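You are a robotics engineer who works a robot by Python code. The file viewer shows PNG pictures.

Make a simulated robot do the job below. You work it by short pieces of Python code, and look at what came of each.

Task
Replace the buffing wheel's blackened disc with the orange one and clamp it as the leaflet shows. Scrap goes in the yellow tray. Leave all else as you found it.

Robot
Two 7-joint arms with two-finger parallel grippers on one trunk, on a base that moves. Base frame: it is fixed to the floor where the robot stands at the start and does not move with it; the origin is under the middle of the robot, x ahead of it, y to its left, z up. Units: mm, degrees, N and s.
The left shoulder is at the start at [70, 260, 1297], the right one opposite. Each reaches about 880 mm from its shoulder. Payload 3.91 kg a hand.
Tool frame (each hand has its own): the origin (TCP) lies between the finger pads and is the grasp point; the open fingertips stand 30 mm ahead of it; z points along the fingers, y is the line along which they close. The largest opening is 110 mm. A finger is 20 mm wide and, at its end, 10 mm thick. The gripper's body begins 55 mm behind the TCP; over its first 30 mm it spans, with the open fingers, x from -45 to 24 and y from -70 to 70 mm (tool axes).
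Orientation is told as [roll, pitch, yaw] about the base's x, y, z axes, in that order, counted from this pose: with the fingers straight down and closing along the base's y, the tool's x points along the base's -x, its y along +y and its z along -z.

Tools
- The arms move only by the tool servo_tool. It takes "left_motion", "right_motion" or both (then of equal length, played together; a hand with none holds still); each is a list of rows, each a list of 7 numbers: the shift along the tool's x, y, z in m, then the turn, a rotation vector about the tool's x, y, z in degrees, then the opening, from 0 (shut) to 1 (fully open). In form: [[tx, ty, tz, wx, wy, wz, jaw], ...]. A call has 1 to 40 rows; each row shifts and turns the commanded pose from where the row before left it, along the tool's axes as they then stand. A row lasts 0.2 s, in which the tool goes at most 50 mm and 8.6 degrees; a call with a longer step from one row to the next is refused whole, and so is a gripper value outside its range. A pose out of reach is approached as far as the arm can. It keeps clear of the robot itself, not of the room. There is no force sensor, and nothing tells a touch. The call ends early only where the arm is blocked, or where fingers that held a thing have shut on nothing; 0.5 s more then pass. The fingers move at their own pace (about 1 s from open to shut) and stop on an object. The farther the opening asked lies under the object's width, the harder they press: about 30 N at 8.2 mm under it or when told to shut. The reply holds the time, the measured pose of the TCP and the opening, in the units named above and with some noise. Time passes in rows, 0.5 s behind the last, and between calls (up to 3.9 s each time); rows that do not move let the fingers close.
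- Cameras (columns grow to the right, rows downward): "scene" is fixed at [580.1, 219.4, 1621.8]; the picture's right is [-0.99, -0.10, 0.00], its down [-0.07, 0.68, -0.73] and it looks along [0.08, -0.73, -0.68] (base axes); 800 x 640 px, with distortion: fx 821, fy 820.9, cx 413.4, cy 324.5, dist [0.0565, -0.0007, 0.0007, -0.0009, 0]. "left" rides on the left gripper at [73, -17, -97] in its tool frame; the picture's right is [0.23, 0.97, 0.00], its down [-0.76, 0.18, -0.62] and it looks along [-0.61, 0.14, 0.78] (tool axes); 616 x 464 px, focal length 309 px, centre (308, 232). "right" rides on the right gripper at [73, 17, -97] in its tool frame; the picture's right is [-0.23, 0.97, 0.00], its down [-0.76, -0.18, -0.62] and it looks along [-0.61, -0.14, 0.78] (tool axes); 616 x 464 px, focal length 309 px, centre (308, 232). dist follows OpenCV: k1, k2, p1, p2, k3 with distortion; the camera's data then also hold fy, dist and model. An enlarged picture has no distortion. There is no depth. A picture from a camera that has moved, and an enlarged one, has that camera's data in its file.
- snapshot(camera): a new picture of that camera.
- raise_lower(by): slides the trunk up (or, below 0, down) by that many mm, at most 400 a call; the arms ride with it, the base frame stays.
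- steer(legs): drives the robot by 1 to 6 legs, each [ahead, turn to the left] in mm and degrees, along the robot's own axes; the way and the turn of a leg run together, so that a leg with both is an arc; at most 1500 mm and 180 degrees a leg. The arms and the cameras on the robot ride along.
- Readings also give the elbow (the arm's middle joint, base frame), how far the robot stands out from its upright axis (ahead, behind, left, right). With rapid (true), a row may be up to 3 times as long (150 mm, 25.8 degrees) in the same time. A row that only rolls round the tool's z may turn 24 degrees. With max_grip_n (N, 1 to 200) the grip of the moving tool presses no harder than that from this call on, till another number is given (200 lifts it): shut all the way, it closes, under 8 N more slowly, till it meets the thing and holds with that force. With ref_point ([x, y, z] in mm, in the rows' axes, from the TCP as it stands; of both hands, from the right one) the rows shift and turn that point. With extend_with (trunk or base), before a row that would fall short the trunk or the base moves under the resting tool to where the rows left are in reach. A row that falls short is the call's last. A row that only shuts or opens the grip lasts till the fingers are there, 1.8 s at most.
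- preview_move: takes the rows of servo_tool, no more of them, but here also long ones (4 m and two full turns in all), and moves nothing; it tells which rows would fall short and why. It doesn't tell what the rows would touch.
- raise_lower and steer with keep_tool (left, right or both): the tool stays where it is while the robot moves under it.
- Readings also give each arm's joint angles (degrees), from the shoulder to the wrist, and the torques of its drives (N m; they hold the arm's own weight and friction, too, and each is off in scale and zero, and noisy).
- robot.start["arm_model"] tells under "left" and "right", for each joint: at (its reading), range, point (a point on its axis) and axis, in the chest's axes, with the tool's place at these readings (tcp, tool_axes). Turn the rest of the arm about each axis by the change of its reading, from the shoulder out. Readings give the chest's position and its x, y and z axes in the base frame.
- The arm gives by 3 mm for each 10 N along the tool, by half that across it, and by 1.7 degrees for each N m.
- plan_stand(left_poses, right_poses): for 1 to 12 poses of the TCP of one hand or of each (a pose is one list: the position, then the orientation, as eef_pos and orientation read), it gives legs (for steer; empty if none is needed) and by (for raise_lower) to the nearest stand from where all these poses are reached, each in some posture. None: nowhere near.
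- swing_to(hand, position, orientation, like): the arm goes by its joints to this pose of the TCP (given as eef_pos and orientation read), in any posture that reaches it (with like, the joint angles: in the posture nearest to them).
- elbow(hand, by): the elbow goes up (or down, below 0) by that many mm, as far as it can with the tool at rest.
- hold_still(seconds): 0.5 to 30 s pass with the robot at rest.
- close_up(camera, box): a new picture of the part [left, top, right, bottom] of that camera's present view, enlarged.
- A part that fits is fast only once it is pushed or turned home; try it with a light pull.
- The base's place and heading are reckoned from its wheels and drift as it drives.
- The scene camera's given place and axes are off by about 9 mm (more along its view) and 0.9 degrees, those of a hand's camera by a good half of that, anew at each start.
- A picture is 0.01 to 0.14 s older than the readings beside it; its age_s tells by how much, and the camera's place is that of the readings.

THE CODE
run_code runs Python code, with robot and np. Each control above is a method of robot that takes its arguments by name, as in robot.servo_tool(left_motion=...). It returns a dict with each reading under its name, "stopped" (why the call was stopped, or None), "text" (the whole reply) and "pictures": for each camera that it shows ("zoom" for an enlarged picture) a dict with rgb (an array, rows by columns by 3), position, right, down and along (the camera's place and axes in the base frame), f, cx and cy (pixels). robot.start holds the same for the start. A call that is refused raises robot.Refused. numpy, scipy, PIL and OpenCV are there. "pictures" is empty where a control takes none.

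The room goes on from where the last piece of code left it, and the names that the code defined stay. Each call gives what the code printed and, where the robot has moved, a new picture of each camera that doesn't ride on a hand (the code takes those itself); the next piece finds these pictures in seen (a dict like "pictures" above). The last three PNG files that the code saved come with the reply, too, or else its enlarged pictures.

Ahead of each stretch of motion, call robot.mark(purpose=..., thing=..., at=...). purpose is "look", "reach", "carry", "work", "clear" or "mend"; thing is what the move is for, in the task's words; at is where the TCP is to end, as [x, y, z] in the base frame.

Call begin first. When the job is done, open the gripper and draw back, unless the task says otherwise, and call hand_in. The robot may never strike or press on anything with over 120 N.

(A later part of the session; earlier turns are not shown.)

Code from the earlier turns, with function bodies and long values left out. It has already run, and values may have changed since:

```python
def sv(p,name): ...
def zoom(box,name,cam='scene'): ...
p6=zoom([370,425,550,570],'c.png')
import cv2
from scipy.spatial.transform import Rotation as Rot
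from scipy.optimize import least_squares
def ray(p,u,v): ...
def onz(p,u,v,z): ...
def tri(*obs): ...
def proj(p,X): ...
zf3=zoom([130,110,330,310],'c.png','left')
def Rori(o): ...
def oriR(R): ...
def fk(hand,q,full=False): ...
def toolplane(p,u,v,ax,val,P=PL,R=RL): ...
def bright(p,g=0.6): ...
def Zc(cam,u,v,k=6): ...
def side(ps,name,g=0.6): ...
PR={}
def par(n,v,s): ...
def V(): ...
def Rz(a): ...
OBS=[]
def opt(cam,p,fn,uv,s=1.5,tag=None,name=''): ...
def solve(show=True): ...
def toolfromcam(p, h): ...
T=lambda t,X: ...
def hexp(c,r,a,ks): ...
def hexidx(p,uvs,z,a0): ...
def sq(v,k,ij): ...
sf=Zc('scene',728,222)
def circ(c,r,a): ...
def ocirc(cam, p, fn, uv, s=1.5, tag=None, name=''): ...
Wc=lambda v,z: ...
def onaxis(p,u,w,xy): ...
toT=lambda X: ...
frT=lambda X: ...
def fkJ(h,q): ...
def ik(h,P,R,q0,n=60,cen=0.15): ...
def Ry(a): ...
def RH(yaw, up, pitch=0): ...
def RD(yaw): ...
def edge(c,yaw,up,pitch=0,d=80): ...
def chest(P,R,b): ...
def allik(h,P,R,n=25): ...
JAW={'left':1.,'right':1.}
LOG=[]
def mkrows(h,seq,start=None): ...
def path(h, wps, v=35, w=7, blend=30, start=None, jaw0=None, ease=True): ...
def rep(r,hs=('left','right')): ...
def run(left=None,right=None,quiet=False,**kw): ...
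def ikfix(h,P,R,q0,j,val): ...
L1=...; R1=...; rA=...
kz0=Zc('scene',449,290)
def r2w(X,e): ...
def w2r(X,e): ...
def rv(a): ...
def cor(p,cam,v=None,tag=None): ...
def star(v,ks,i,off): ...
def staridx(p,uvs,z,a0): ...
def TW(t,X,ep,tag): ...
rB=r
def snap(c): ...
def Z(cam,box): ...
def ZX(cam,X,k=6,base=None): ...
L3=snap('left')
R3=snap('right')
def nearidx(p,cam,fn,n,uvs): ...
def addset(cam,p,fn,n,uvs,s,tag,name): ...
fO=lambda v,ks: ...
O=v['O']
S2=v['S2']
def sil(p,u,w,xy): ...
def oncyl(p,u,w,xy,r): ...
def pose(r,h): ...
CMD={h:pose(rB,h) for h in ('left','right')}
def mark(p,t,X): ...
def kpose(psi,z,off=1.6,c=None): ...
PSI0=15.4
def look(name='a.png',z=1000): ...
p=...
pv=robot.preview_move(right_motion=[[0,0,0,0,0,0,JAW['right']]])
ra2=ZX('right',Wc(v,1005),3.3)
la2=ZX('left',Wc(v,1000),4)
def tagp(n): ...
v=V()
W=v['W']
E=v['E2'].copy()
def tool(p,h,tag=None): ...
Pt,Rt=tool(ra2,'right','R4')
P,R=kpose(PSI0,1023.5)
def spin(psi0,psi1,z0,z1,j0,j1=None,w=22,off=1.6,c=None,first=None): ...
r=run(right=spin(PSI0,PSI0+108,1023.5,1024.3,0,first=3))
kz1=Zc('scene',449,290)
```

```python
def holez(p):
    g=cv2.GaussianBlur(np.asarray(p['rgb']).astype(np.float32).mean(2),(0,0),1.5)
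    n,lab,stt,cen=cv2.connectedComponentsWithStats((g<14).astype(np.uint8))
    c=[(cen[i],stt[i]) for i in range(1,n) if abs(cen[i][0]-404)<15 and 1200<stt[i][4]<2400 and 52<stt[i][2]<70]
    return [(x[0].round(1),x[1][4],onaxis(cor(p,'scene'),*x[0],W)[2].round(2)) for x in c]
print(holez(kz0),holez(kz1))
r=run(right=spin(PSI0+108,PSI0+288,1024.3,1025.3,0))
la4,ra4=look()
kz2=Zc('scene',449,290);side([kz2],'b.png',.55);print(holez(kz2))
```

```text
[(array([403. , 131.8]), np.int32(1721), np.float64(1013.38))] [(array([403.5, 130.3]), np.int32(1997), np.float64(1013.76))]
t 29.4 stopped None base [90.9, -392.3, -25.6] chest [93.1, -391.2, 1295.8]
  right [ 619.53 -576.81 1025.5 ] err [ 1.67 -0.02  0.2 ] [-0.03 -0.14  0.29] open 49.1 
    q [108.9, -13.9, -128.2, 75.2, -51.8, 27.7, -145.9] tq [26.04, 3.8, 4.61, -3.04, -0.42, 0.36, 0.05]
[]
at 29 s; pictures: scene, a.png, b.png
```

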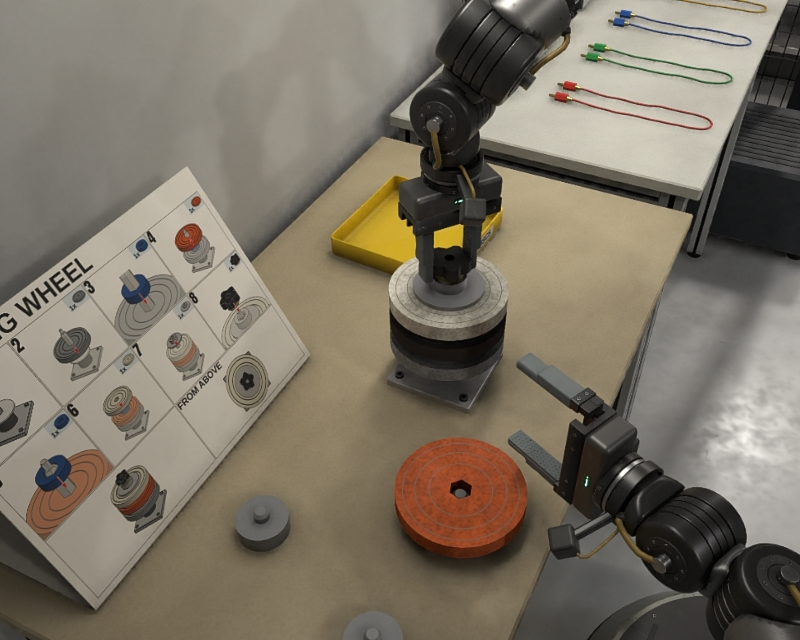

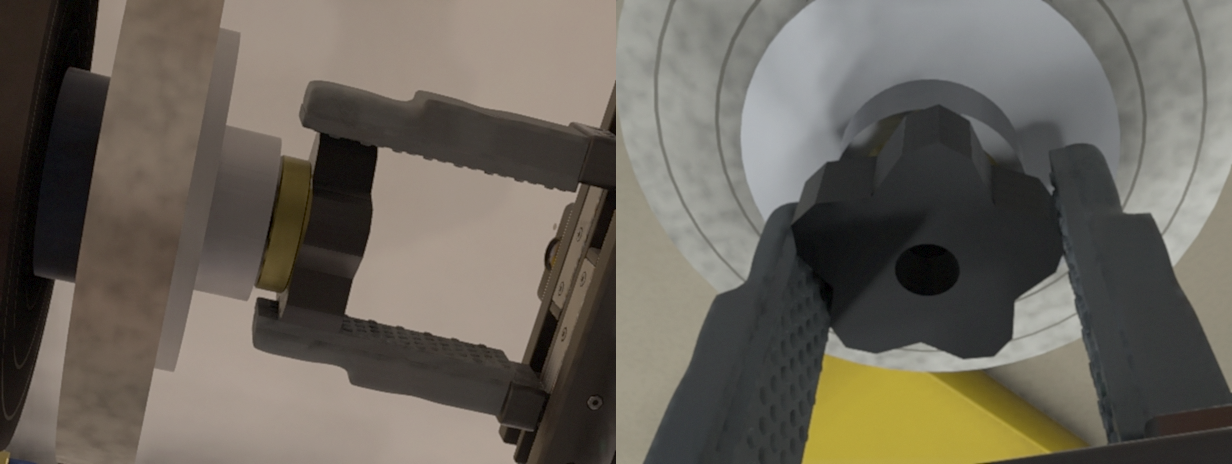

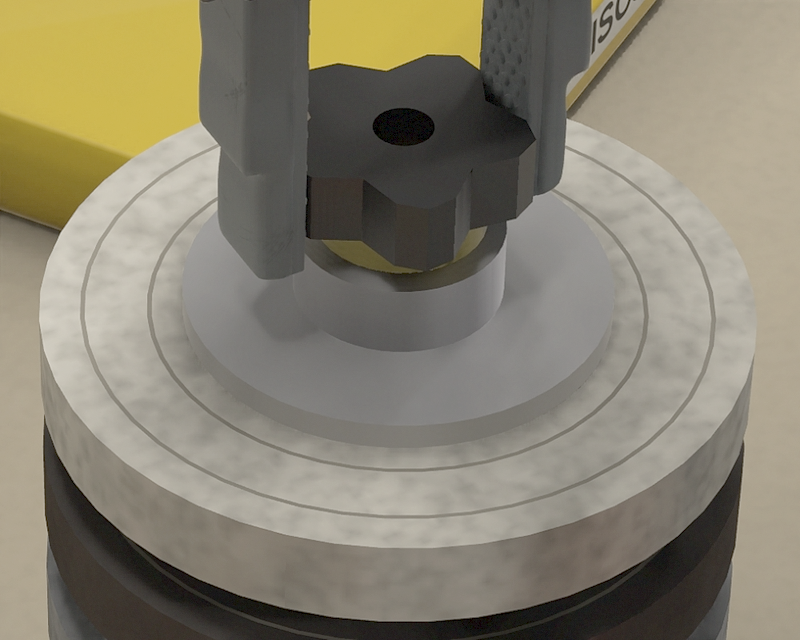

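```python
def holez(p):
    g=cv2.GaussianBlur(np.asarray(p['rgb']).astype(np.float32).mean(2),(0,0),1.0);g=np.log(g+8)
    yy,xx=np.mgrid[-26:27,-38:39];rr=np.sqrt((xx/31)**2+(yy/19)**2);tm=np.clip((rr-1)*20,-1,1).astype(np.float32)
    m=cv2.matchTemplate(g[:200,350:460],tm,cv2.TM_CCOEFF_NORMED);y,x=np.unravel_index(m.argmax(),m.shape)
    dy=.5*(m[y-1,x]-m[y+1,x])/(m[y-1,x]-2*m[y,x]+m[y+1,x]) if 0<y<m.shape[0]-1 else 0
    u,w=x+388,y+dy+26
    return round(float(onaxis(cor(p,'scene'),u,w,W)[2]),2),int(u),round(float(w),1),round(float(m.max()),2)
print(holez(kz0),holez(kz1),holez(kz2))
def wristF(r,h,zc=20,com=(-0.06,0,0)):
    q=np.array(r[h+'_joint angles']);P,A,J,pts=fkJ(h,q);tq=np.array(r[h+'_joint torques'])
    Cw=Rz(E[2])@np.array(r['chest axes']).T
    ax=J[3:].T;pc=P+A[:,2]*zc
    M=np.array([np.cross(ax[i],(pc-pts[i])/1000)@A[:,:2] for i in (4,5)])
    f=np.linalg.solve(M,tq[4:6]);return f,Cw@A[:,:2]@f
for rr in [robot.start,rA,rB]+LOG[-4:]: print(rr['t'],rr['right_orientation'],*wristF(rr,'right'),pose(rr,'right')[0])
```

```text
(1013.38, 403, 131.8, 0.99) (1013.85, 403, 130.0, 0.98) (1014.7, 403, 126.6, 0.97)
0.0 [0.0, 0.0, 0.1] [ 0.02 -0.2 ] [-0.02 -0.2  -0.  ] [ 352.98 -442.22 1138.5 ]
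10.1 [0.3, -0.1, 24.9] [-0.28 -0.7 ] [ 0.56 -0.51 -0.  ] [ 463.38 -292.17 1028.9 ]
22.4 [0.0, 0.0, -0.3] [-0.63 -0.13] [ 0.63 -0.13 -0.  ] [ 590.34 -585.96 1096.6 ]
24.0 [0.2, 0.0, 14.6] [-0.5  -0.31] [ 0.56 -0.17 -0.  ] [ 618.21 -575.12 1021.2 ]
25.2 [0.3, -0.1, 14.6] [ 3.35 -0.83] [-3.01 -1.69 -0.01] [ 616.33 -576.85 1022.1 ]
27.0 [0.3, -0.1, 122.8] [4.63 0.83] [ 1.85 -4.33 -0.01] [ 614.83 -577.46 1023.3 ]
29.4 [0.1, -0.1, -57.0] [ 0.53 -2.28] [-2.19 -0.83 -0.01] [ 619.53 -576.81 1025.5 ]
at 29 s; pictures: none, as the robot has not moved
```

```python
KC=W+np.array([.1,.5])
def kpose(psi,z,off=1.6,c=None):
    R=RD(psi);return np.r_[KC if c is None else c,z]+off*R[:,1]-(0.25*off)*R[:,0],R
PIT=1.75;turned=288.;ZG=1023.8;HZ=[(0,1013.3),(288,1014.7)]
def stroke_off():
    global turned,r
    z0=ZG+turned/360*PIT;P,R=CMD['right'];jo=68/110
    mark('work','star knob of the buffing wheel',np.r_[KC,z0+2.7])
    s=[(P,R,jo)]+spin(PSI0+288,PSI0,P[2],z0,jo,w=23.5)
    s+=[(*s[-1][:2],jo),(*s[-1][:2],0)]+spin(PSI0,PSI0+288,z0,z0+1.4+1.3,0,w=23.5)
    r=run(right=s);turned+=288
    k=Zc('scene',449,290);h=holez(k);HZ.append((turned,h[0]));ex=h[0]-(1013.3+turned/360*PIT)
    print('turned',turned,h,'extra',round(ex,2),'F',wristF(r,'right'));return k,ex
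for i in range(2):
    k,ex=stroke_off()
    if abs(ex)>.4: break
la5,ra5=look();side([k],'b.png',.55)
```

```text
t 37.0 stopped None base [90.9, -392.3, -25.6] chest [92.5, -393.7, 1296.5]
  right [ 618.32 -575.92 1026.4 ] err [ 0.14  0.7  -1.5 ] [-0.11 -0.19 -0.01] open 49.1 
    q [108.8, -14.0, -127.9, 74.7, -52.4, 27.9, -146.1] tq [24.9, 4.29, 5.58, -3.43, 0.28, 0.34, 0.02]
turned 576.0 (1016.1, 403, 121.2, 0.97) extra 0.0 F (array([ 1.94, -0.02]), array([-1.08,  1.61, -0.  ]))
t 45.7 stopped None base [90.9, -392.3, -25.6] chest [94.2, -392.4, 1296.4]
  right [ 617.83 -577.43 1028.  ] err [-0.34 -0.8  -1.3 ] [-0.28  0.06  0.29] open 49.1 
    q [109.0, -14.0, -127.7, 74.8, -52.7, 28.1, -146.4] tq [24.15, 4.6, 4.77, -2.35, -0.44, 0.54, 0.09]
turned 864.0 (1017.51, 404, 115.7, 0.97) extra 0.01 F (array([ 1.22, -2.82]), array([-3.02, -0.55,  0.  ]))
at 46 s; pictures: scene, a.png, b.png
```

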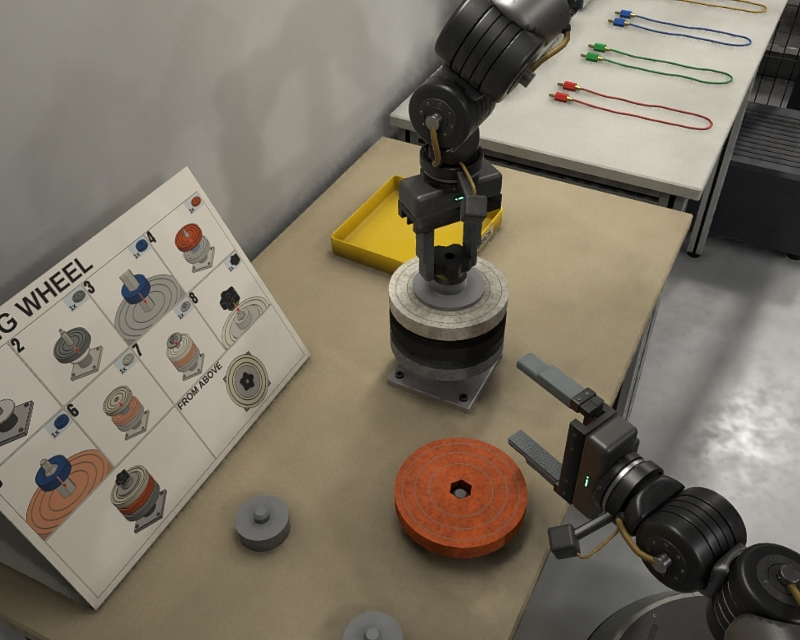

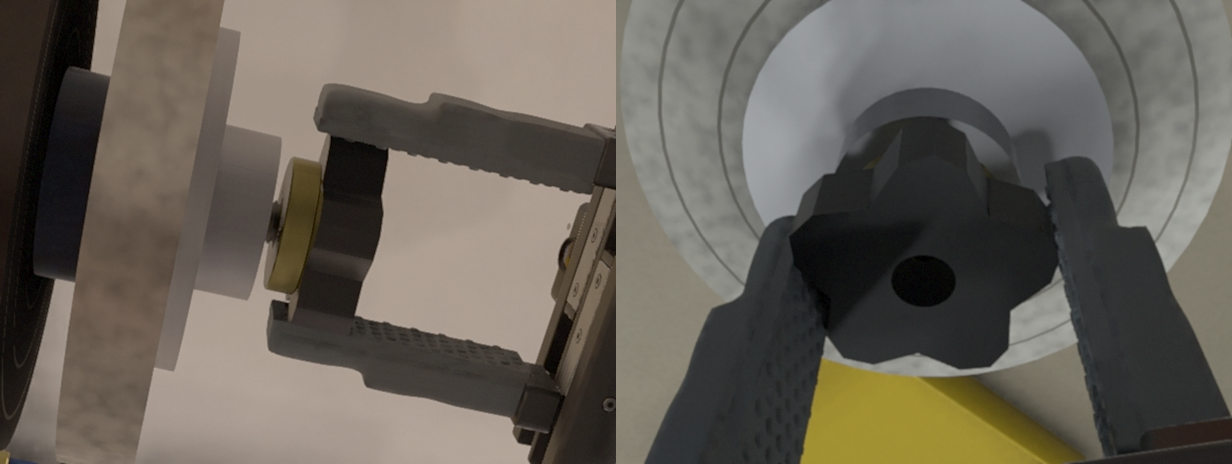

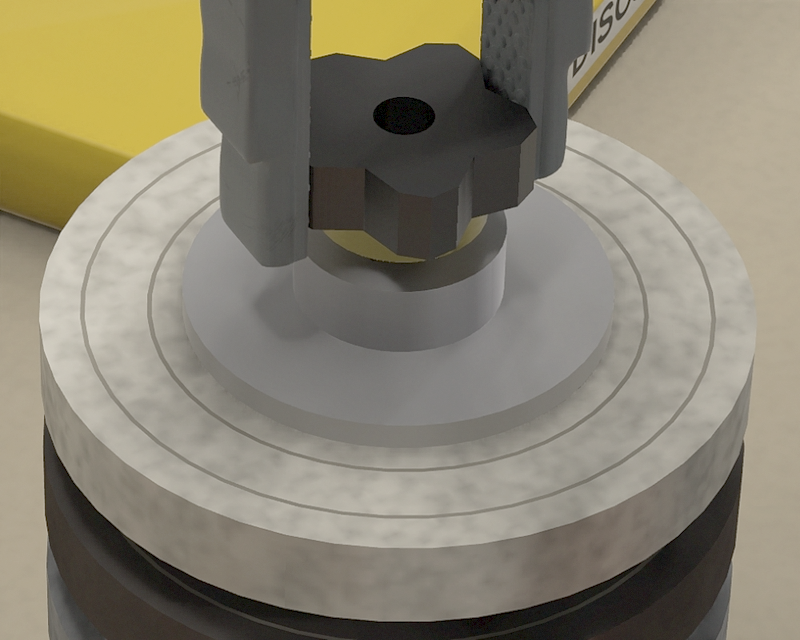

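```python
for i in range(3):
    k,ex=stroke_off()
    if abs(ex)>.2: break
la5,ra5=look();side([k],'b.png',.55)
```

```text
t 53.5 stopped None base [90.9, -392.3, -25.6] chest [93.7, -392.4, 1296.0]
  right [ 617.21 -575.83 1031.  ] err [-0.96  0.79  0.3 ] [ 0.14 -0.03  0.29] open 49.1 
    q [108.8, -13.4, -126.6, 74.9, -53.6, 27.9, -146.8] tq [23.24, 4.58, 2.93, -1.97, -1.02, 0.59, 0.0]
turned 1152.0 (1018.92, 404, 110.1, 0.98) extra 0.02 F (array([ 0.23, -4.78]), array([-4.11, -2.45, -0.01]))
t 61.0 stopped None base [90.9, -392.3, -25.7] chest [92.2, -393.3, 1296.3]
  right [ 616.81 -575.14 1032.2 ] err [-1.37  1.48  0.1 ] [0.28 0.3  0.29] open 49.2 
    q [110.1, -14.3, -129.0, 75.3, -50.7, 29.5, -145.3] tq [24.65, 5.35, 3.18, -4.14, -0.77, 0.27, -0.02]
turned 1440.0 (1020.33, 404, 104.6, 0.97) extra 0.03 F (array([-0.63, -3.16]), array([-2.28, -2.28,  0.  ]))
t 68.7 stopped None base [90.9, -392.3, -25.6] chest [92.8, -392.3, 1295.8]
  right [ 616.21 -575.05 1034.2 ] err [-1.97  1.58  0.7 ] [0.   0.   0.39] open 49.2 
    q [109.7, -13.8, -127.4, 75.2, -52.7, 28.5, -146.2] tq [23.88, 4.92, 3.6, -3.47, -0.57, 0.17, 0.06]
turned 1728.0 (1022.66, 406, 95.4, 0.97) extra 0.96 F (array([-0.54, -2.26]), array([-1.58, -1.7 , -0.  ]))
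at 69 s; pictures: scene, a.png, b.png
```

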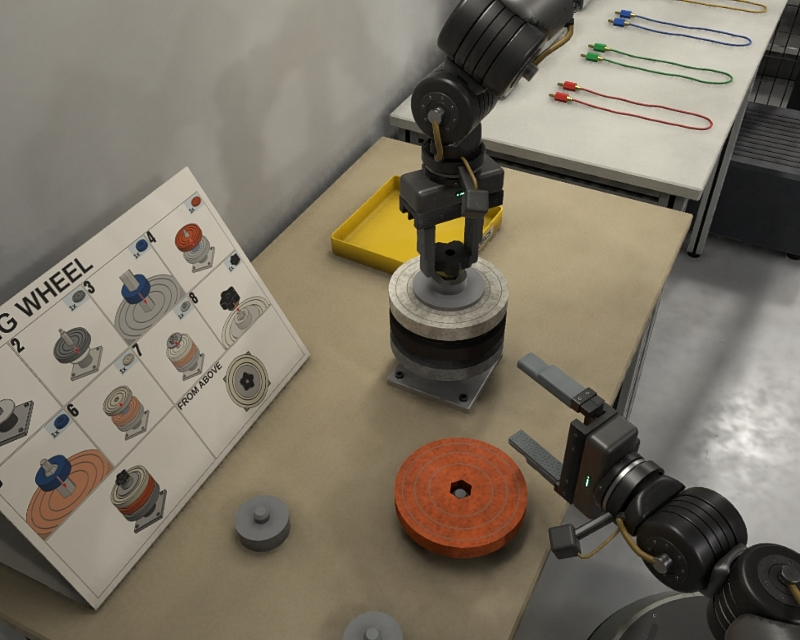

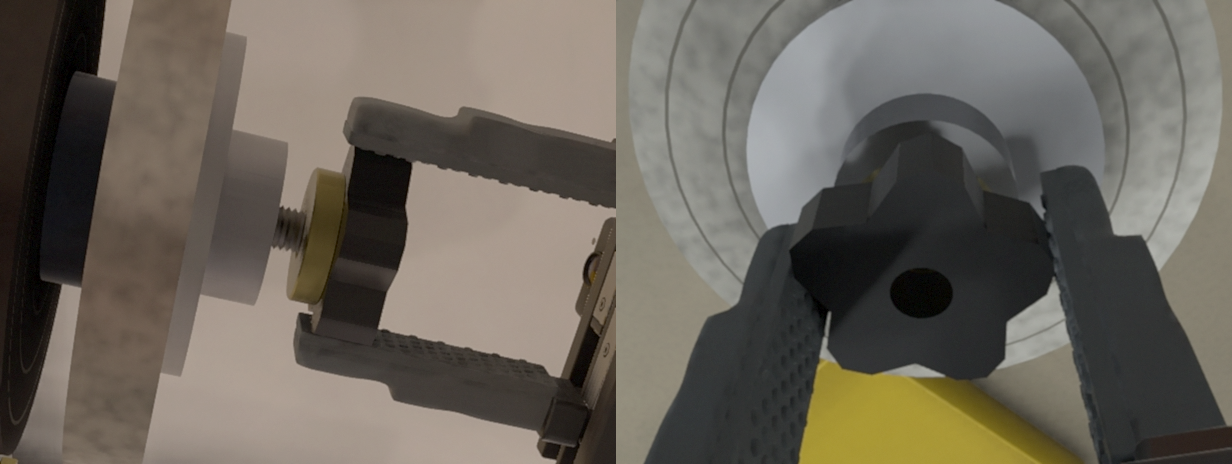

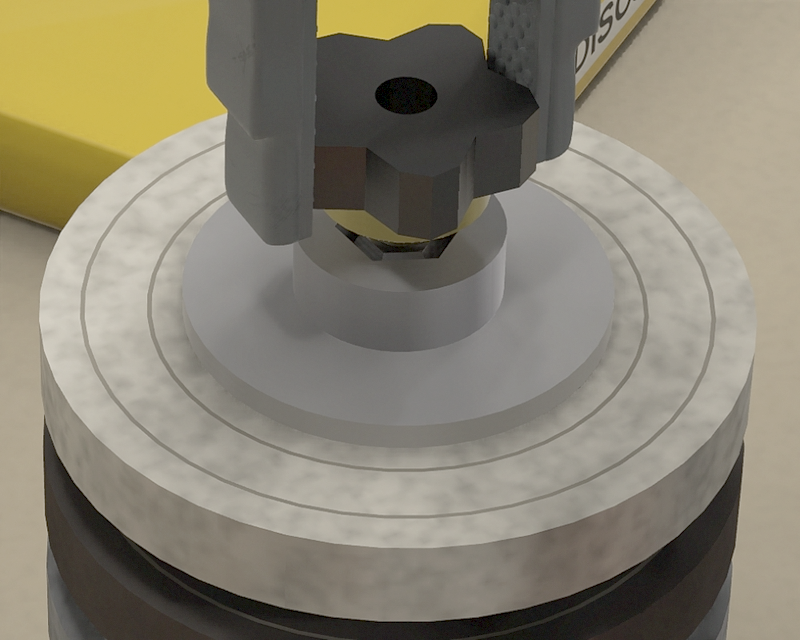

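```python
KFREE=CMD['right'];PSI=PSI0+288;RW=RD(PSI)
KP=frT([655,-640,0])[:2];FP=frT([660,-520,0])[:2]
Pk,_=kpose(PSI,855.2,c=KP)
P=KFREE[0]
s=path('right',[(P+[0,0,10],RW,None,8),(P+[0,0,45],RW,None,25),(np.r_[Pk[:2]*.8+P[:2]*.2,1050],RW),(Pk+[0,0,70],RW),(Pk+[0,0,12],RW,None,30),(Pk,RW,None,10)],v=42,blend=40)
print(len(s),robot.preview_move(right_motion=mkrows('right',s))['text'])
mark('carry','star knob of the buffing wheel',Pk)
r=run(right=s)
a=ZX('right',np.r_[KP,835],2.2);b=ZX('left',Wc(v,992),6);side([a,b],'a.png',.7)
sa=Zc('scene',449,290);side([sa],'b.png',.6)
side([ZX('scene',np.r_[KP,835])],'c.png',.6);lst=b
```

```text
18 every row is in reach
t 73.5 stopped None base [90.9, -392.3, -25.6] chest [91.6, -393.1, 1297.3]
  right [ 392.14 -827.67  855.6 ] err [1.2  0.64 0.4 ] [ 0.    0.   -0.01] open 49.2 
    q [88.9, 34.3, -129.9, 107.7, -51.1, -12.3, -168.8] tq [20.07, 0.22, 5.08, 1.53, -0.07, -0.04, 0.05]
at 73 s; pictures: scene, a.png, b.png, c.png
```

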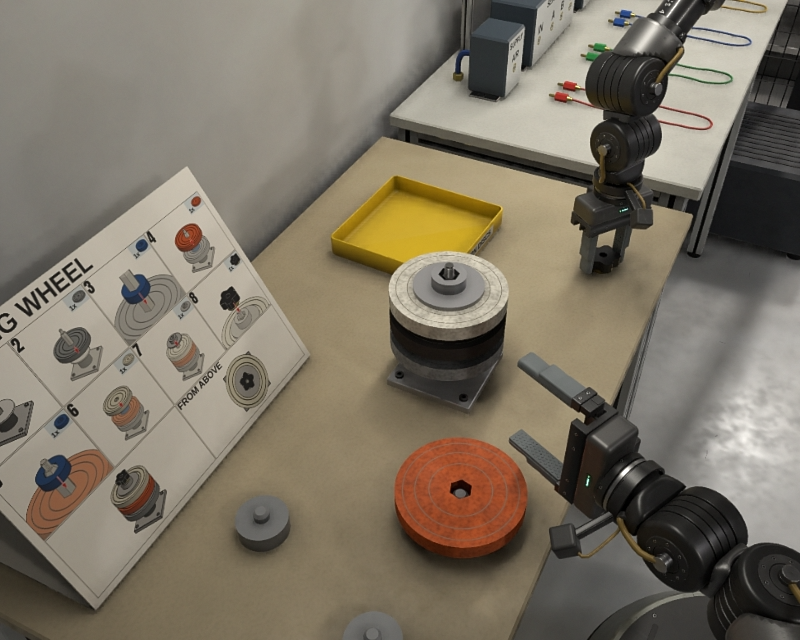

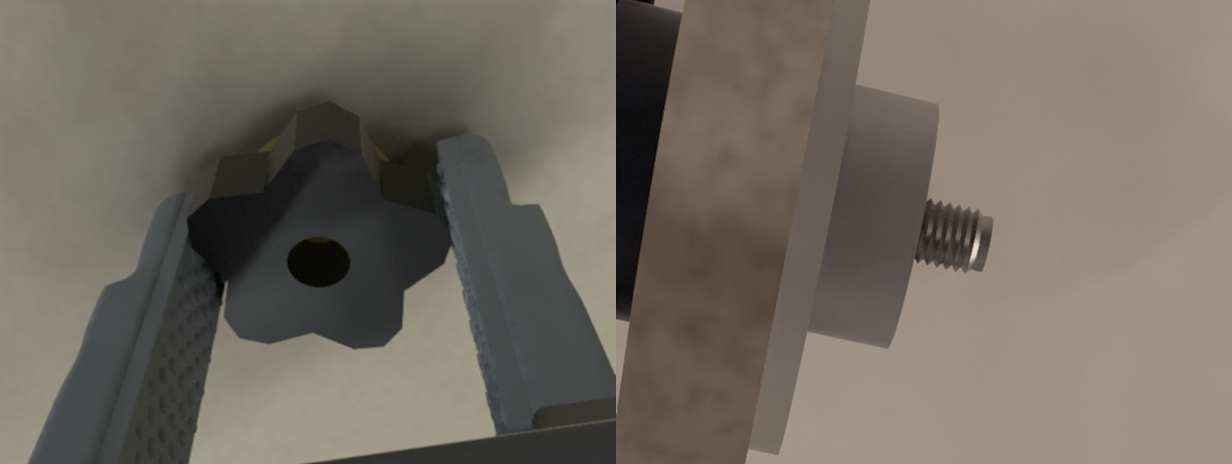

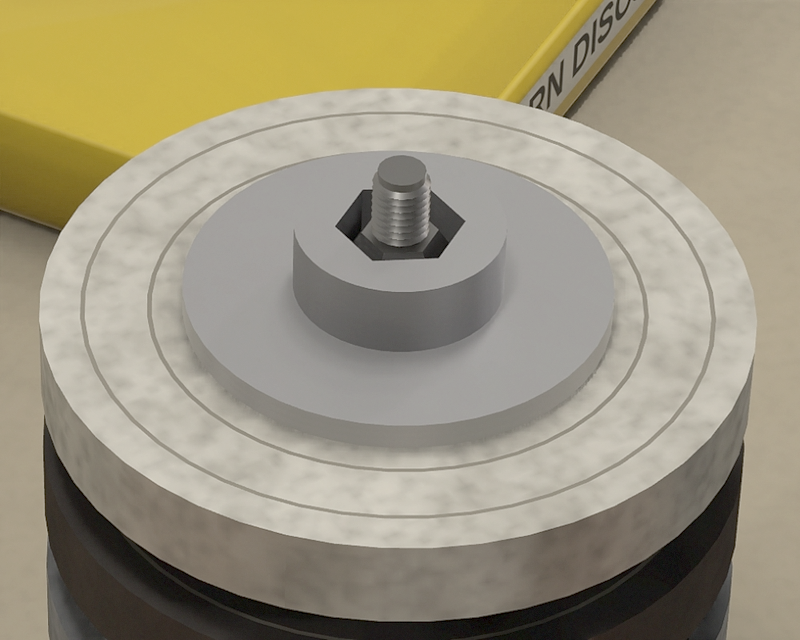

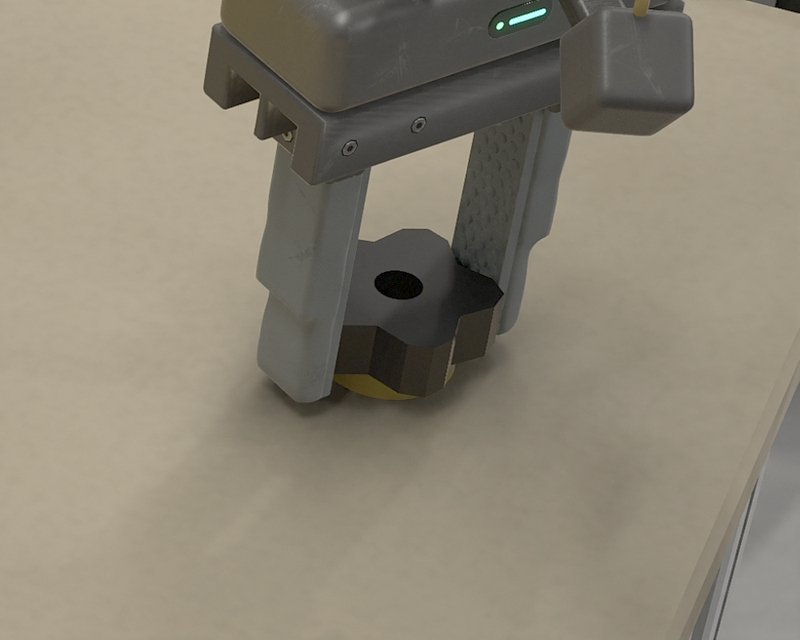

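```python
def hexfit(c,uvs,z):
    X=np.array([onz(c,*uv,z)[:2] for uv in uvs]);s=np.linalg.lstsq(np.c_[2*X,np.ones(len(X))],(X**2).sum(1),rcond=None)[0];c0=s[:2]
    a=np.arctan2(*(X-c0).T[::-1]);a0=np.angle(np.exp(6j*a).mean())/6;k=np.round((a-a0)/(np.pi/3))
    f=lambda p:(p[:2]+p[2]*np.c_[np.cos(p[3]+k*np.pi/3),np.sin(p[3]+k*np.pi/3)]-X).ravel()
    s=least_squares(f,[*c0,13,a0]);return s.x[:2],round(s.x[2],2),round(np.degrees(s.x[3]),2),round(np.abs(s.fun).max(),2)
c=cor(sa,'scene')
FH=hexfit(c,[(335,227),(362,190),(465.5,222),(440,258),(372,260)],989.3);print(FH,W,onaxis(c,401.5,170,W))
print([sil(cor(lst,'left'),u-616,w,W) for u,w in [(993,218),(982,271),(939,104),(889,348)]])
KPARK=CMD['right']
Pk=KPARK[0]-[0,0,.5];KPARK=(Pk,RW)
mark('clear','star knob of the buffing wheel',Pk+[0,0,45])
r=run(right=[(Pk,RW,0),(Pk,RW,68/110)],quiet=True)
RF=RD(275);PF=np.r_[KC,1004.8]
mark('reach','flange of the buffing wheel',PF)
r=run(right=path('right',[(Pk+[0,0,60],RW,None,30),(np.r_[Pk[:2]*.7+PF[:2]*.3,1035],RD(290)),(PF+[0,0,55],RF),(PF,RF,None,20)],v=42,blend=30))
a,b=look(z=985);side([ZX('scene',np.r_[KP,835])],'c.png',.6);fl_r=b
```

```text
(array([ 616.56, -577.82]), np.float64(13.53), np.float64(9.66), np.float64(0.29)) [ 616.52 -577.67] [ 616.71 -577.66 1003.53]
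[(5.06, 1003.62), (-4.48, 1003.69), (22.11, 989.8), (-21.48, 989.81)]
t 77.8 stopped None base [90.9, -392.3, -25.6] chest [92.7, -391.7, 1298.4]
  right [ 617.25 -578.53 1005.3 ] err [ 0.63 -1.36  0.5 ] [0.2  0.02 0.09] open 68.3 
    q [100.2, -11.4, -116.8, 70.2, -65.6, 19.0, -126.4] tq [24.13, 2.5, 5.27, -1.75, 0.07, -0.12, 0.04]
at 78 s; pictures: scene, a.png, c.png
```

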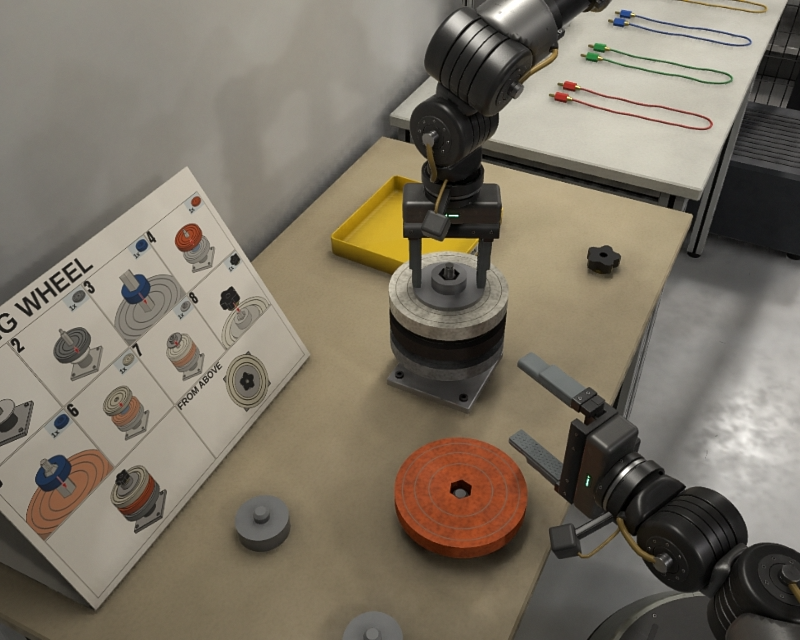

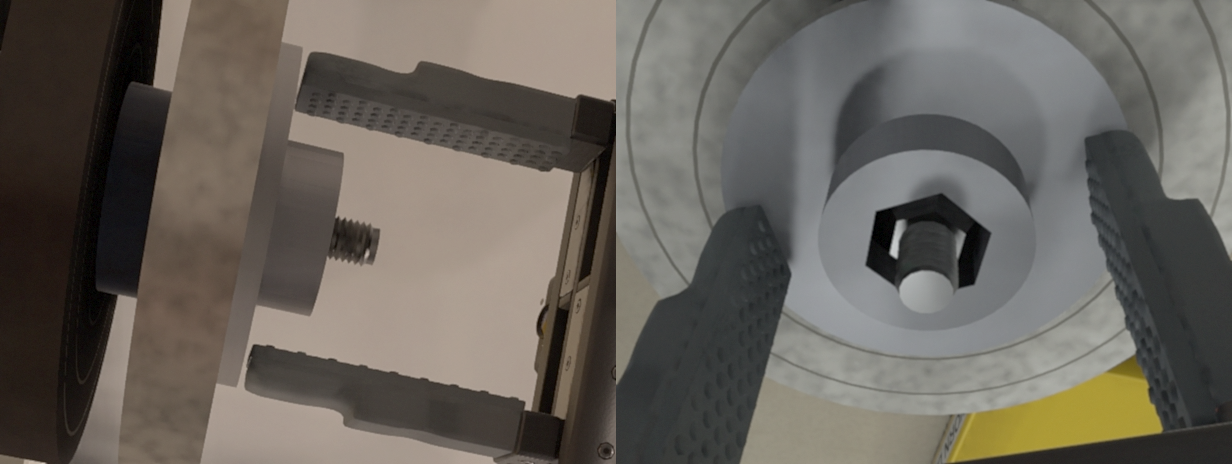

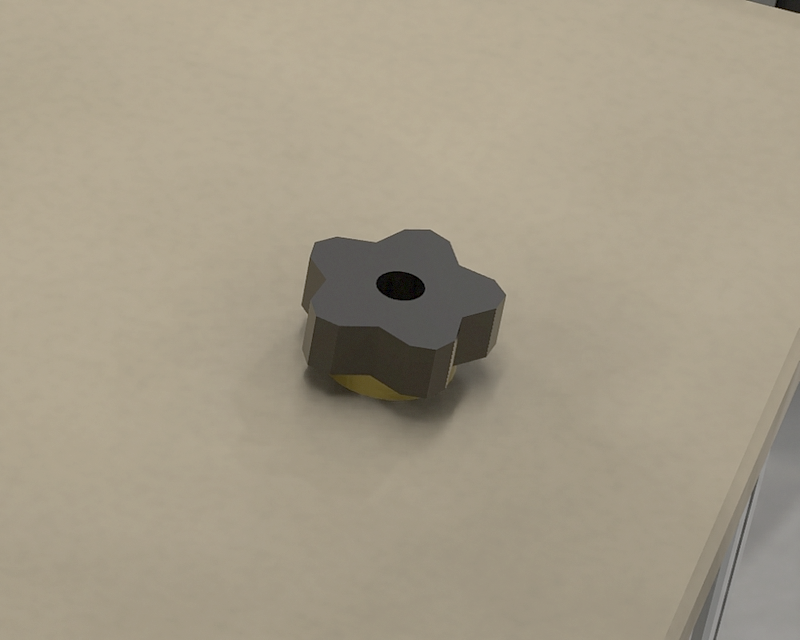

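```python
Pt,Rt=tool(fl_r,'right');c=cor(fl_r,'right')
h=hexfit(c,[(u-616,w) for u,w in [(942,193),(991,232),(975,285),(866,264),(876,212)]],Pt[2]-(1004.8-989.3));d=h[0]-Pt[:2];print(h,Pt,d)
assert np.linalg.norm(d)<2
PF=PF+np.r_[d*.7,0]
r=run(right=[(PF,RF,0)]);print(wristF(r,'right'))
fg=ZX('right',Wc(v,985),2.2);fgs=Zc('scene',449,290)
Pf=np.r_[FP,PF[2]-(967.2-820)]
s=path('right',[(PF+[0,0,20],RF,None,10),(PF+[0,0,70],RF,None,25),(np.r_[Pf[:2]*.9+PF[:2]*.1,1065],RF),(Pf+[0,0,70],RF),(Pf+[0,0,12],RF,None,30),(Pf,RF,None,10)],v=42,blend=25)
mark('carry','flange of the buffing wheel',Pf)
r=run(right=s);FPARK=CMD['right']
a=ZX('right',np.r_[FP,838],2.2);side([fg,a],'a.png',.7)
sa2=Zc('scene',449,290);side([sa2,ZX('scene',np.r_[FP,835])],'b.png',.6)
lst2=ZX('left',Wc(v,985),6);side([lst2],'c.png',.7)
```

```text
(array([ 617.3 , -576.99]), np.float64(13.09), np.float64(9.57), np.float64(0.29)) [ 617.16 -577.17 1007.81] [0.14 0.18]
t 79.0 stopped None base [90.9, -392.3, -25.6] chest [92.7, -391.4, 1298.4]
  right [ 616.12 -576.45 1005.5 ] err [-0.6  0.6  0.7] [ 0.21 -0.08 -0.01] open 43.3 
    q [100.2, -11.5, -116.8, 70.2, -65.6, 19.0, -126.4] tq [23.46, 2.16, 5.22, -1.97, 0.11, -0.03, 0.04]
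(array([0.24, 0.35]), array([0.33, 0.27, 0.  ]))
t 82.8 stopped None base [90.9, -392.3, -25.6] chest [92.1, -392.3, 1296.5]
  right [ 434.5  -716.65  856.9 ] err [-1.59  1.56 -0.7 ] [0.2  0.02 0.19] open 43.3 
    q [85.4, 19.0, -122.7, 106.4, -57.8, -13.3, -125.0] tq [22.05, 0.81, 5.64, 2.34, 0.1, -0.07, 0.02]
at 83 s; pictures: scene, a.png, b.png, c.png
```

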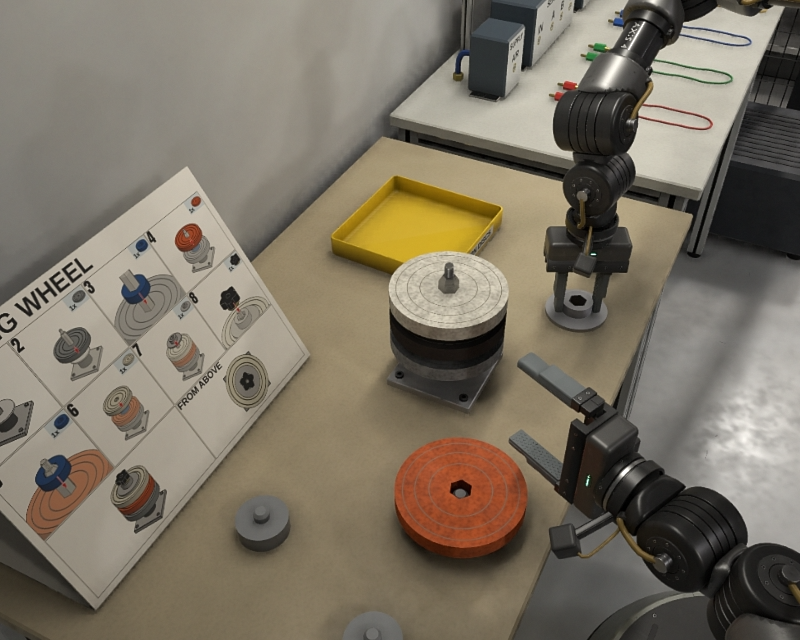

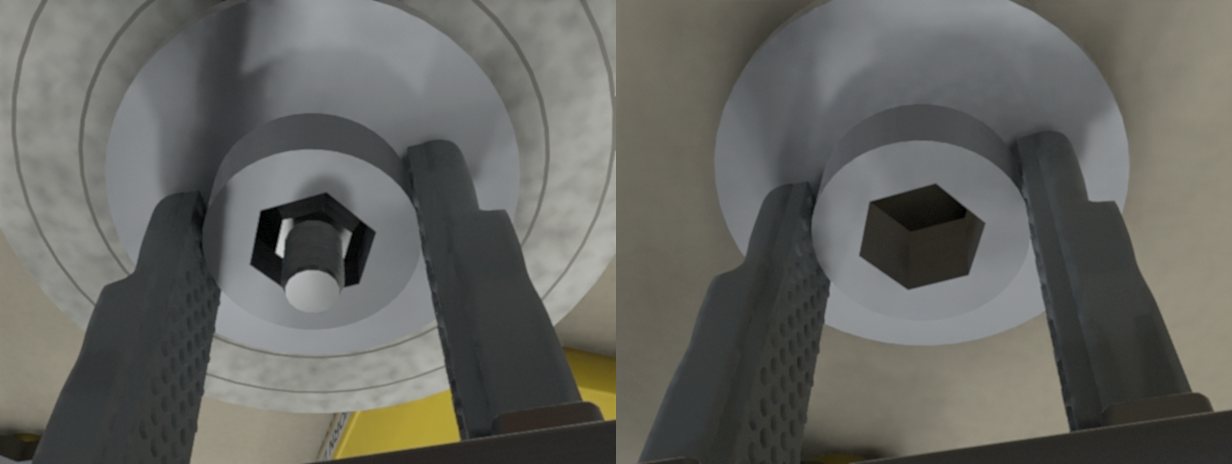

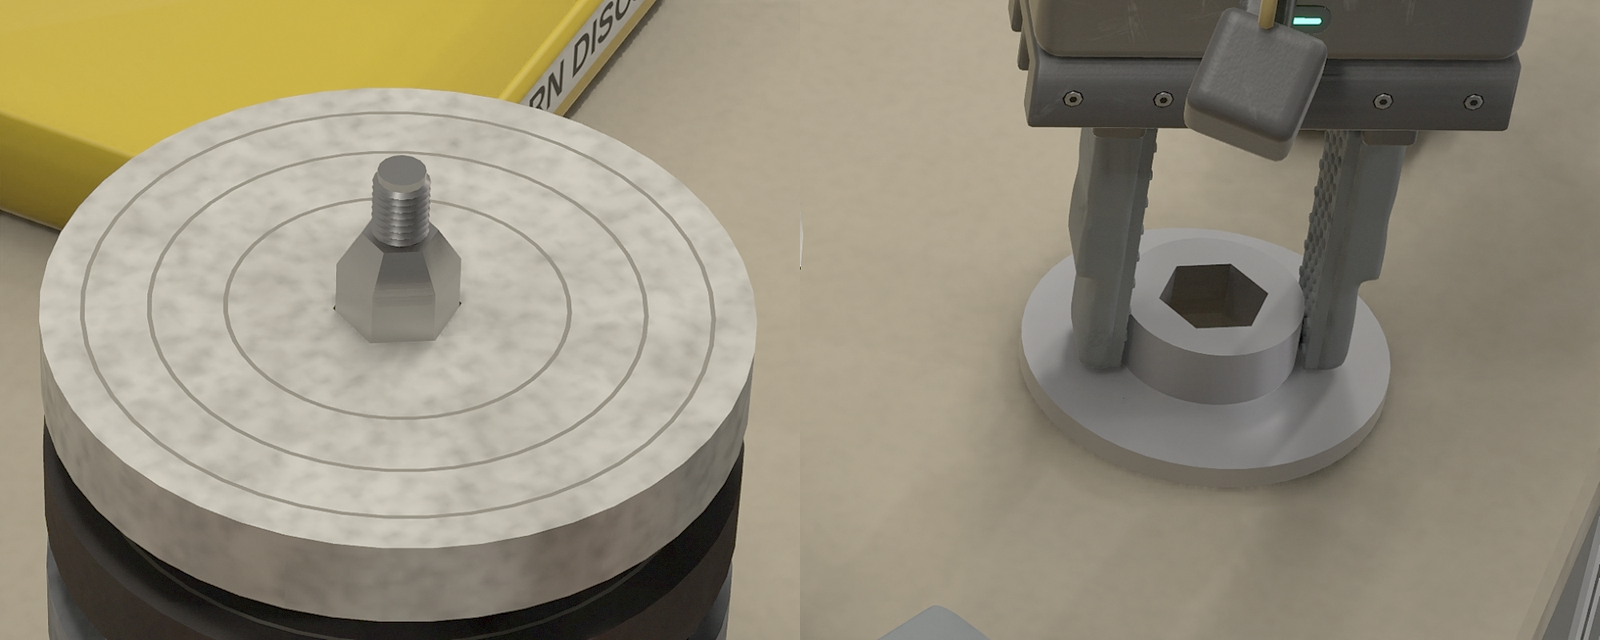

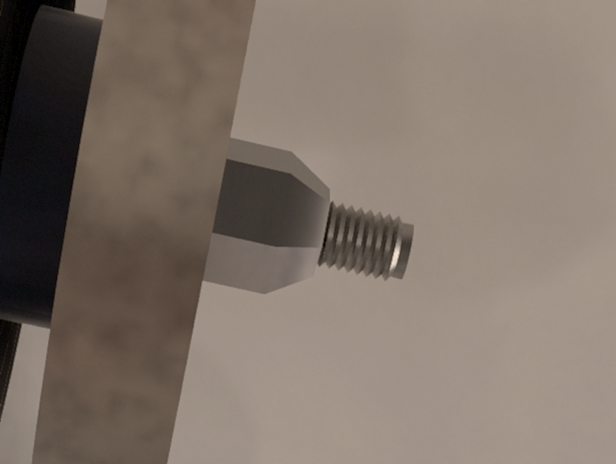

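```python
PLs=np.array([pose(x,'left')[0] for x in LOG[-12:]]);print(PLs.mean(0),PLs.std(0))
RLm=Rot.from_matrix([pose(x,'left')[1] for x in LOG[-12:]]).mean().as_matrix();print(oriR(RLm))
CMD['left']=(PLs.mean(0),RLm)
YW=-37.5;RLw=RH(YW,1)
Pf=FPARK[0]
mark('clear','flange of the buffing wheel',Pf+[0,0,180])
r=run(right=[(Pf,RF,74/110)],quiet=True)
Pp,_=edge(Wc(v,957.6),YW,1,0,113)
mark('reach','white disc of the buffing wheel',Pp)
RWAIT=np.r_[FP+(W-FP)*.1,1040]
r=run(left=path('left',[(Pp,RLw,25.5)],v=30),right=path('right',[(Pf+[0,0,40],RF),(RWAIT,RF,78)],v=38))
lg=Z('left',[150,20,450,245]);side([lg,snap('left')],'a.png',.7)
side([Zc('scene',490,320,4),ZX('scene',np.r_[FP,835])],'b.png',.6)
```

```text
[ 506.3  -370.05  975.08] [0.8  0.51 0.32]
[  89.8    -0.03 -134.71]
t 85.7 stopped None base [90.9, -392.3, -25.6] chest [91.8, -392.3, 1296.6]
  left [ 525.2  -508.54  957.7 ] err [-1.68  0.34  0.1 ] [-0.1  -0.3   0.09] open 25.9 
    q [-7.5, 12.5, -54.9, 117.5, 44.0, -9.8, -98.2] tq [3.11, -2.71, 1.09, 7.62, -0.14, 1.43, 0.11]
  right [ 454.24 -703.01 1041.4 ] err [0.1  1.14 1.4 ] [0.09 0.11 0.19] open 77.1 
    q [107.0, 19.4, -112.7, 118.2, -67.7, 6.5, -112.9] tq [20.49, 0.42, 5.84, -0.69, 0.0, -0.05, 0.02]
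at 86 s; pictures: scene, a.png, b.png
```

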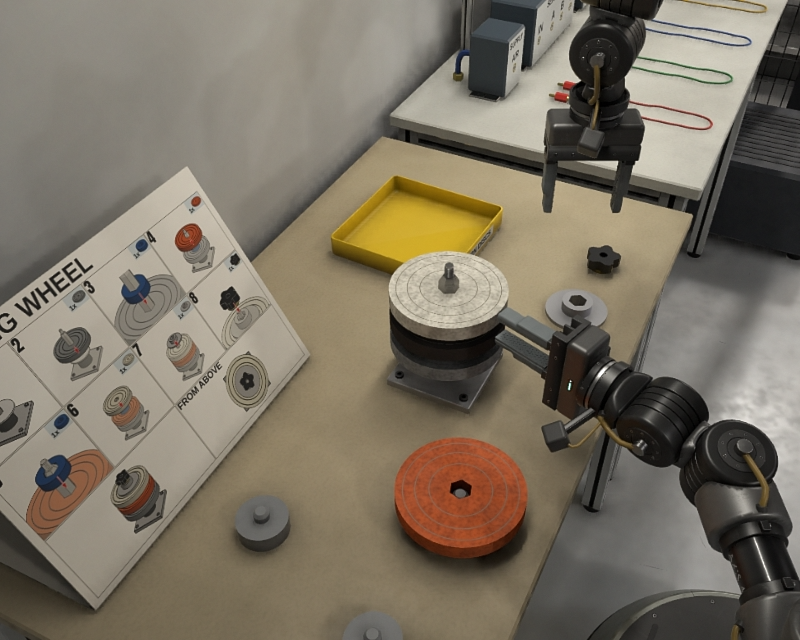

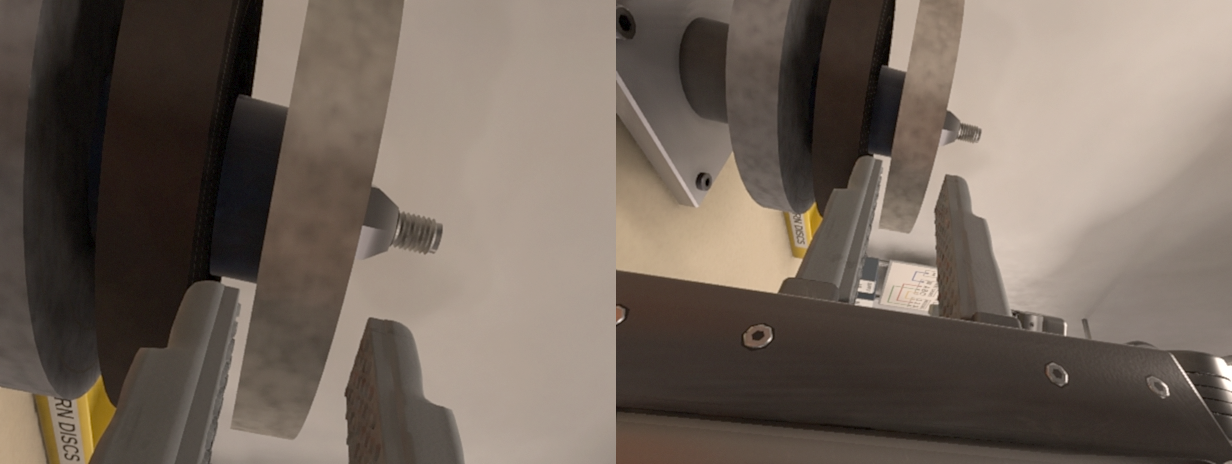

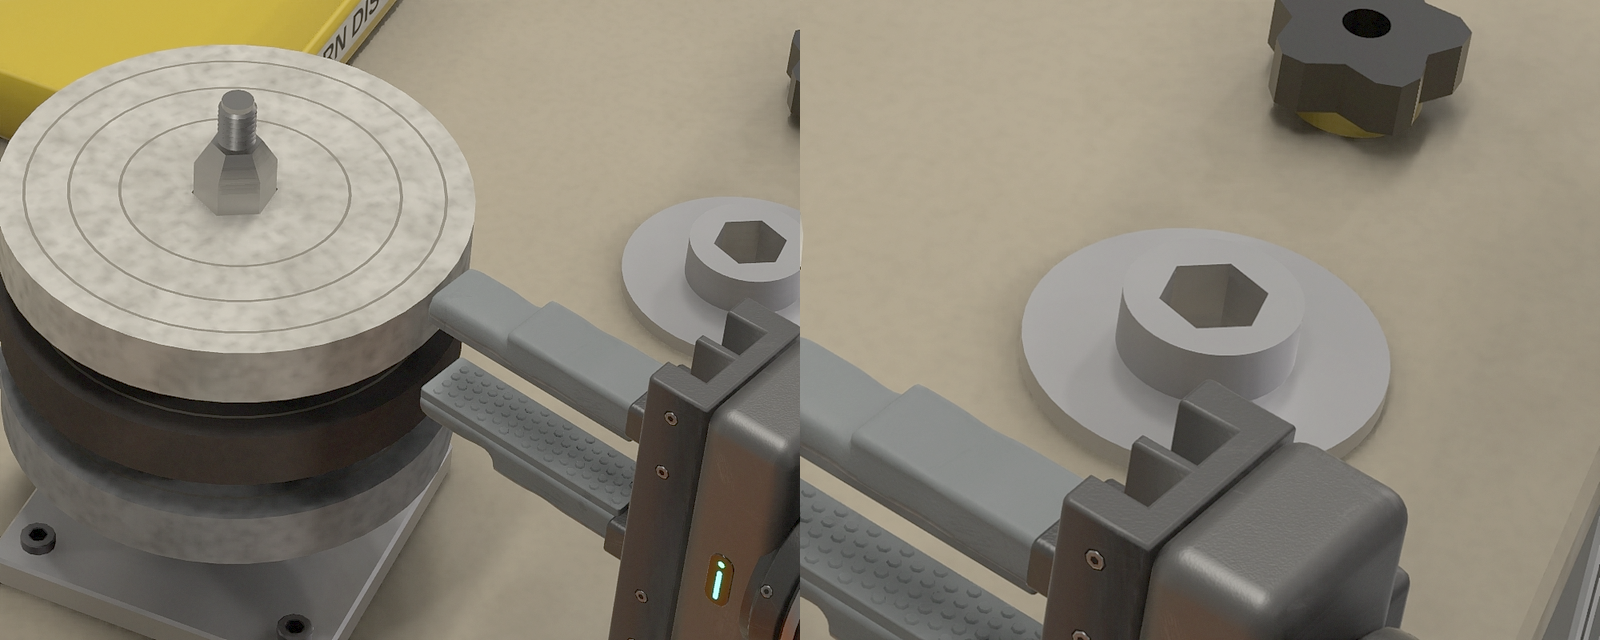

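```python
c=cor(lg,'left');Pt,Rt=tool(lg,'left');print(Pt)
print('white bottom',[(oncyl(c,*uv,W,75)[2]-Pt[2]).round(1) for uv in [(305,2),(259,270),(234,415)]])
print('white top',[(oncyl(c,*uv,W,75)[2]-Pt[2]).round(1) for uv in [(404,2),(372,186),(355,259)]])
print('black top',[(oncyl(c,*uv,W,75)[2]-Pt[2]).round(1) for uv in [(240,2),(191,265)]])
print('finger',[toolplane(c,*uv,0,10,Pt,Rt).round(1) for uv in [(240,289),(369,317),(186,297),(168,346)]])
print('stud',sil(c,439,238,W))
```

```text
[ 524.58 -507.54  957.13]
white bottom [np.float64(-11.1), np.float64(-10.5), np.float64(-10.1)]
white top [np.float64(9.2), np.float64(9.5), np.float64(9.5)]
black top [np.float64(-23.8), np.float64(-25.0)]
finger [array([ 10. , -13.6,  29. ]), array([10. , 13.5, 29.1]), array([ 10. , -23.1,  21. ]), array([ 10., -23.,   3.])]
stud (-0.25, 1002.62)
at 86 s; pictures: none, as the robot has not moved
```

```python
zt=820
print('edge',toT(onz(cor(sf,'scene'),188,275,zt)),toT(onz(cor(p6,'scene'),750,635,zt)),toT(onz(cor(p6,'scene'),760,635,zt-2)),toT(onz(cor(zf3,'left'),441,111,zt)),toT(S2),toT(O))
PW,_=edge(Wc(v,957.2),YW,1,0,81)
mark('reach','white disc of the buffing wheel',PW)
r=run(left=path('left',[(PW+[0,0,.4],RLw)],v=14)+[(PW,RLw,0)])
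LB=[150,20,450,245]
wg0=Z('left',LB);ws0=Zc('scene',449,290);print(wristF(r,'left'))
mark('carry','white disc of the buffing wheel',PW+[0,0,72])
r=run(left=path('left',[(PW+[0,0,36],RLw,None,10),(PW+[0,0,72],RLw,None,20)]));print(wristF(r,'left'))
wg1=Z('left',LB);ws1=Zc('scene',449,260)
side([wg0,wg1],'a.png',.7);side([ws0,ws1],'b.png',.7)
```

```text
edge [ 561.83 -848.72  820.  ] [560.43 -94.89 820.  ] [558.45 -97.24 818.  ] [559.51 196.2  820.  ] [679.37  65.17 852.23] [ 669.48 -124.8   860.97]
t 87.4 stopped None base [90.9, -392.3, -25.6] chest [91.8, -392.4, 1296.6]
  left [ 549.45 -529.25  957.9 ] err [-2.81 -0.89  0.7 ] [-0.1  -0.3   0.09] open 19.6 
    q [-3.4, 10.7, -53.4, 113.6, 42.4, -11.8, -96.1] tq [5.76, -3.16, 1.36, 7.95, -0.14, 1.42, 0.03]
(array([0.23, 6.78]), array([0.11, 0.19, 6.78]))
t 89.3 stopped None base [90.9, -392.3, -25.6] chest [92.1, -392.5, 1297.0]
  left [ 552.43 -527.91 1028.7 ] err [ 0.17  0.45 -0.5 ] [-0.04 -0.22  0.09] open 19.1 
    q [-1.4, 8.1, -53.3, 125.2, 45.2, -22.7, -106.6] tq [5.87, -4.02, 0.88, 7.81, -0.74, 1.98, 0.05]
(array([0.08, 9.82]), array([0.01, 0.09, 9.82]))
at 89 s; pictures: scene, a.png, b.png
```

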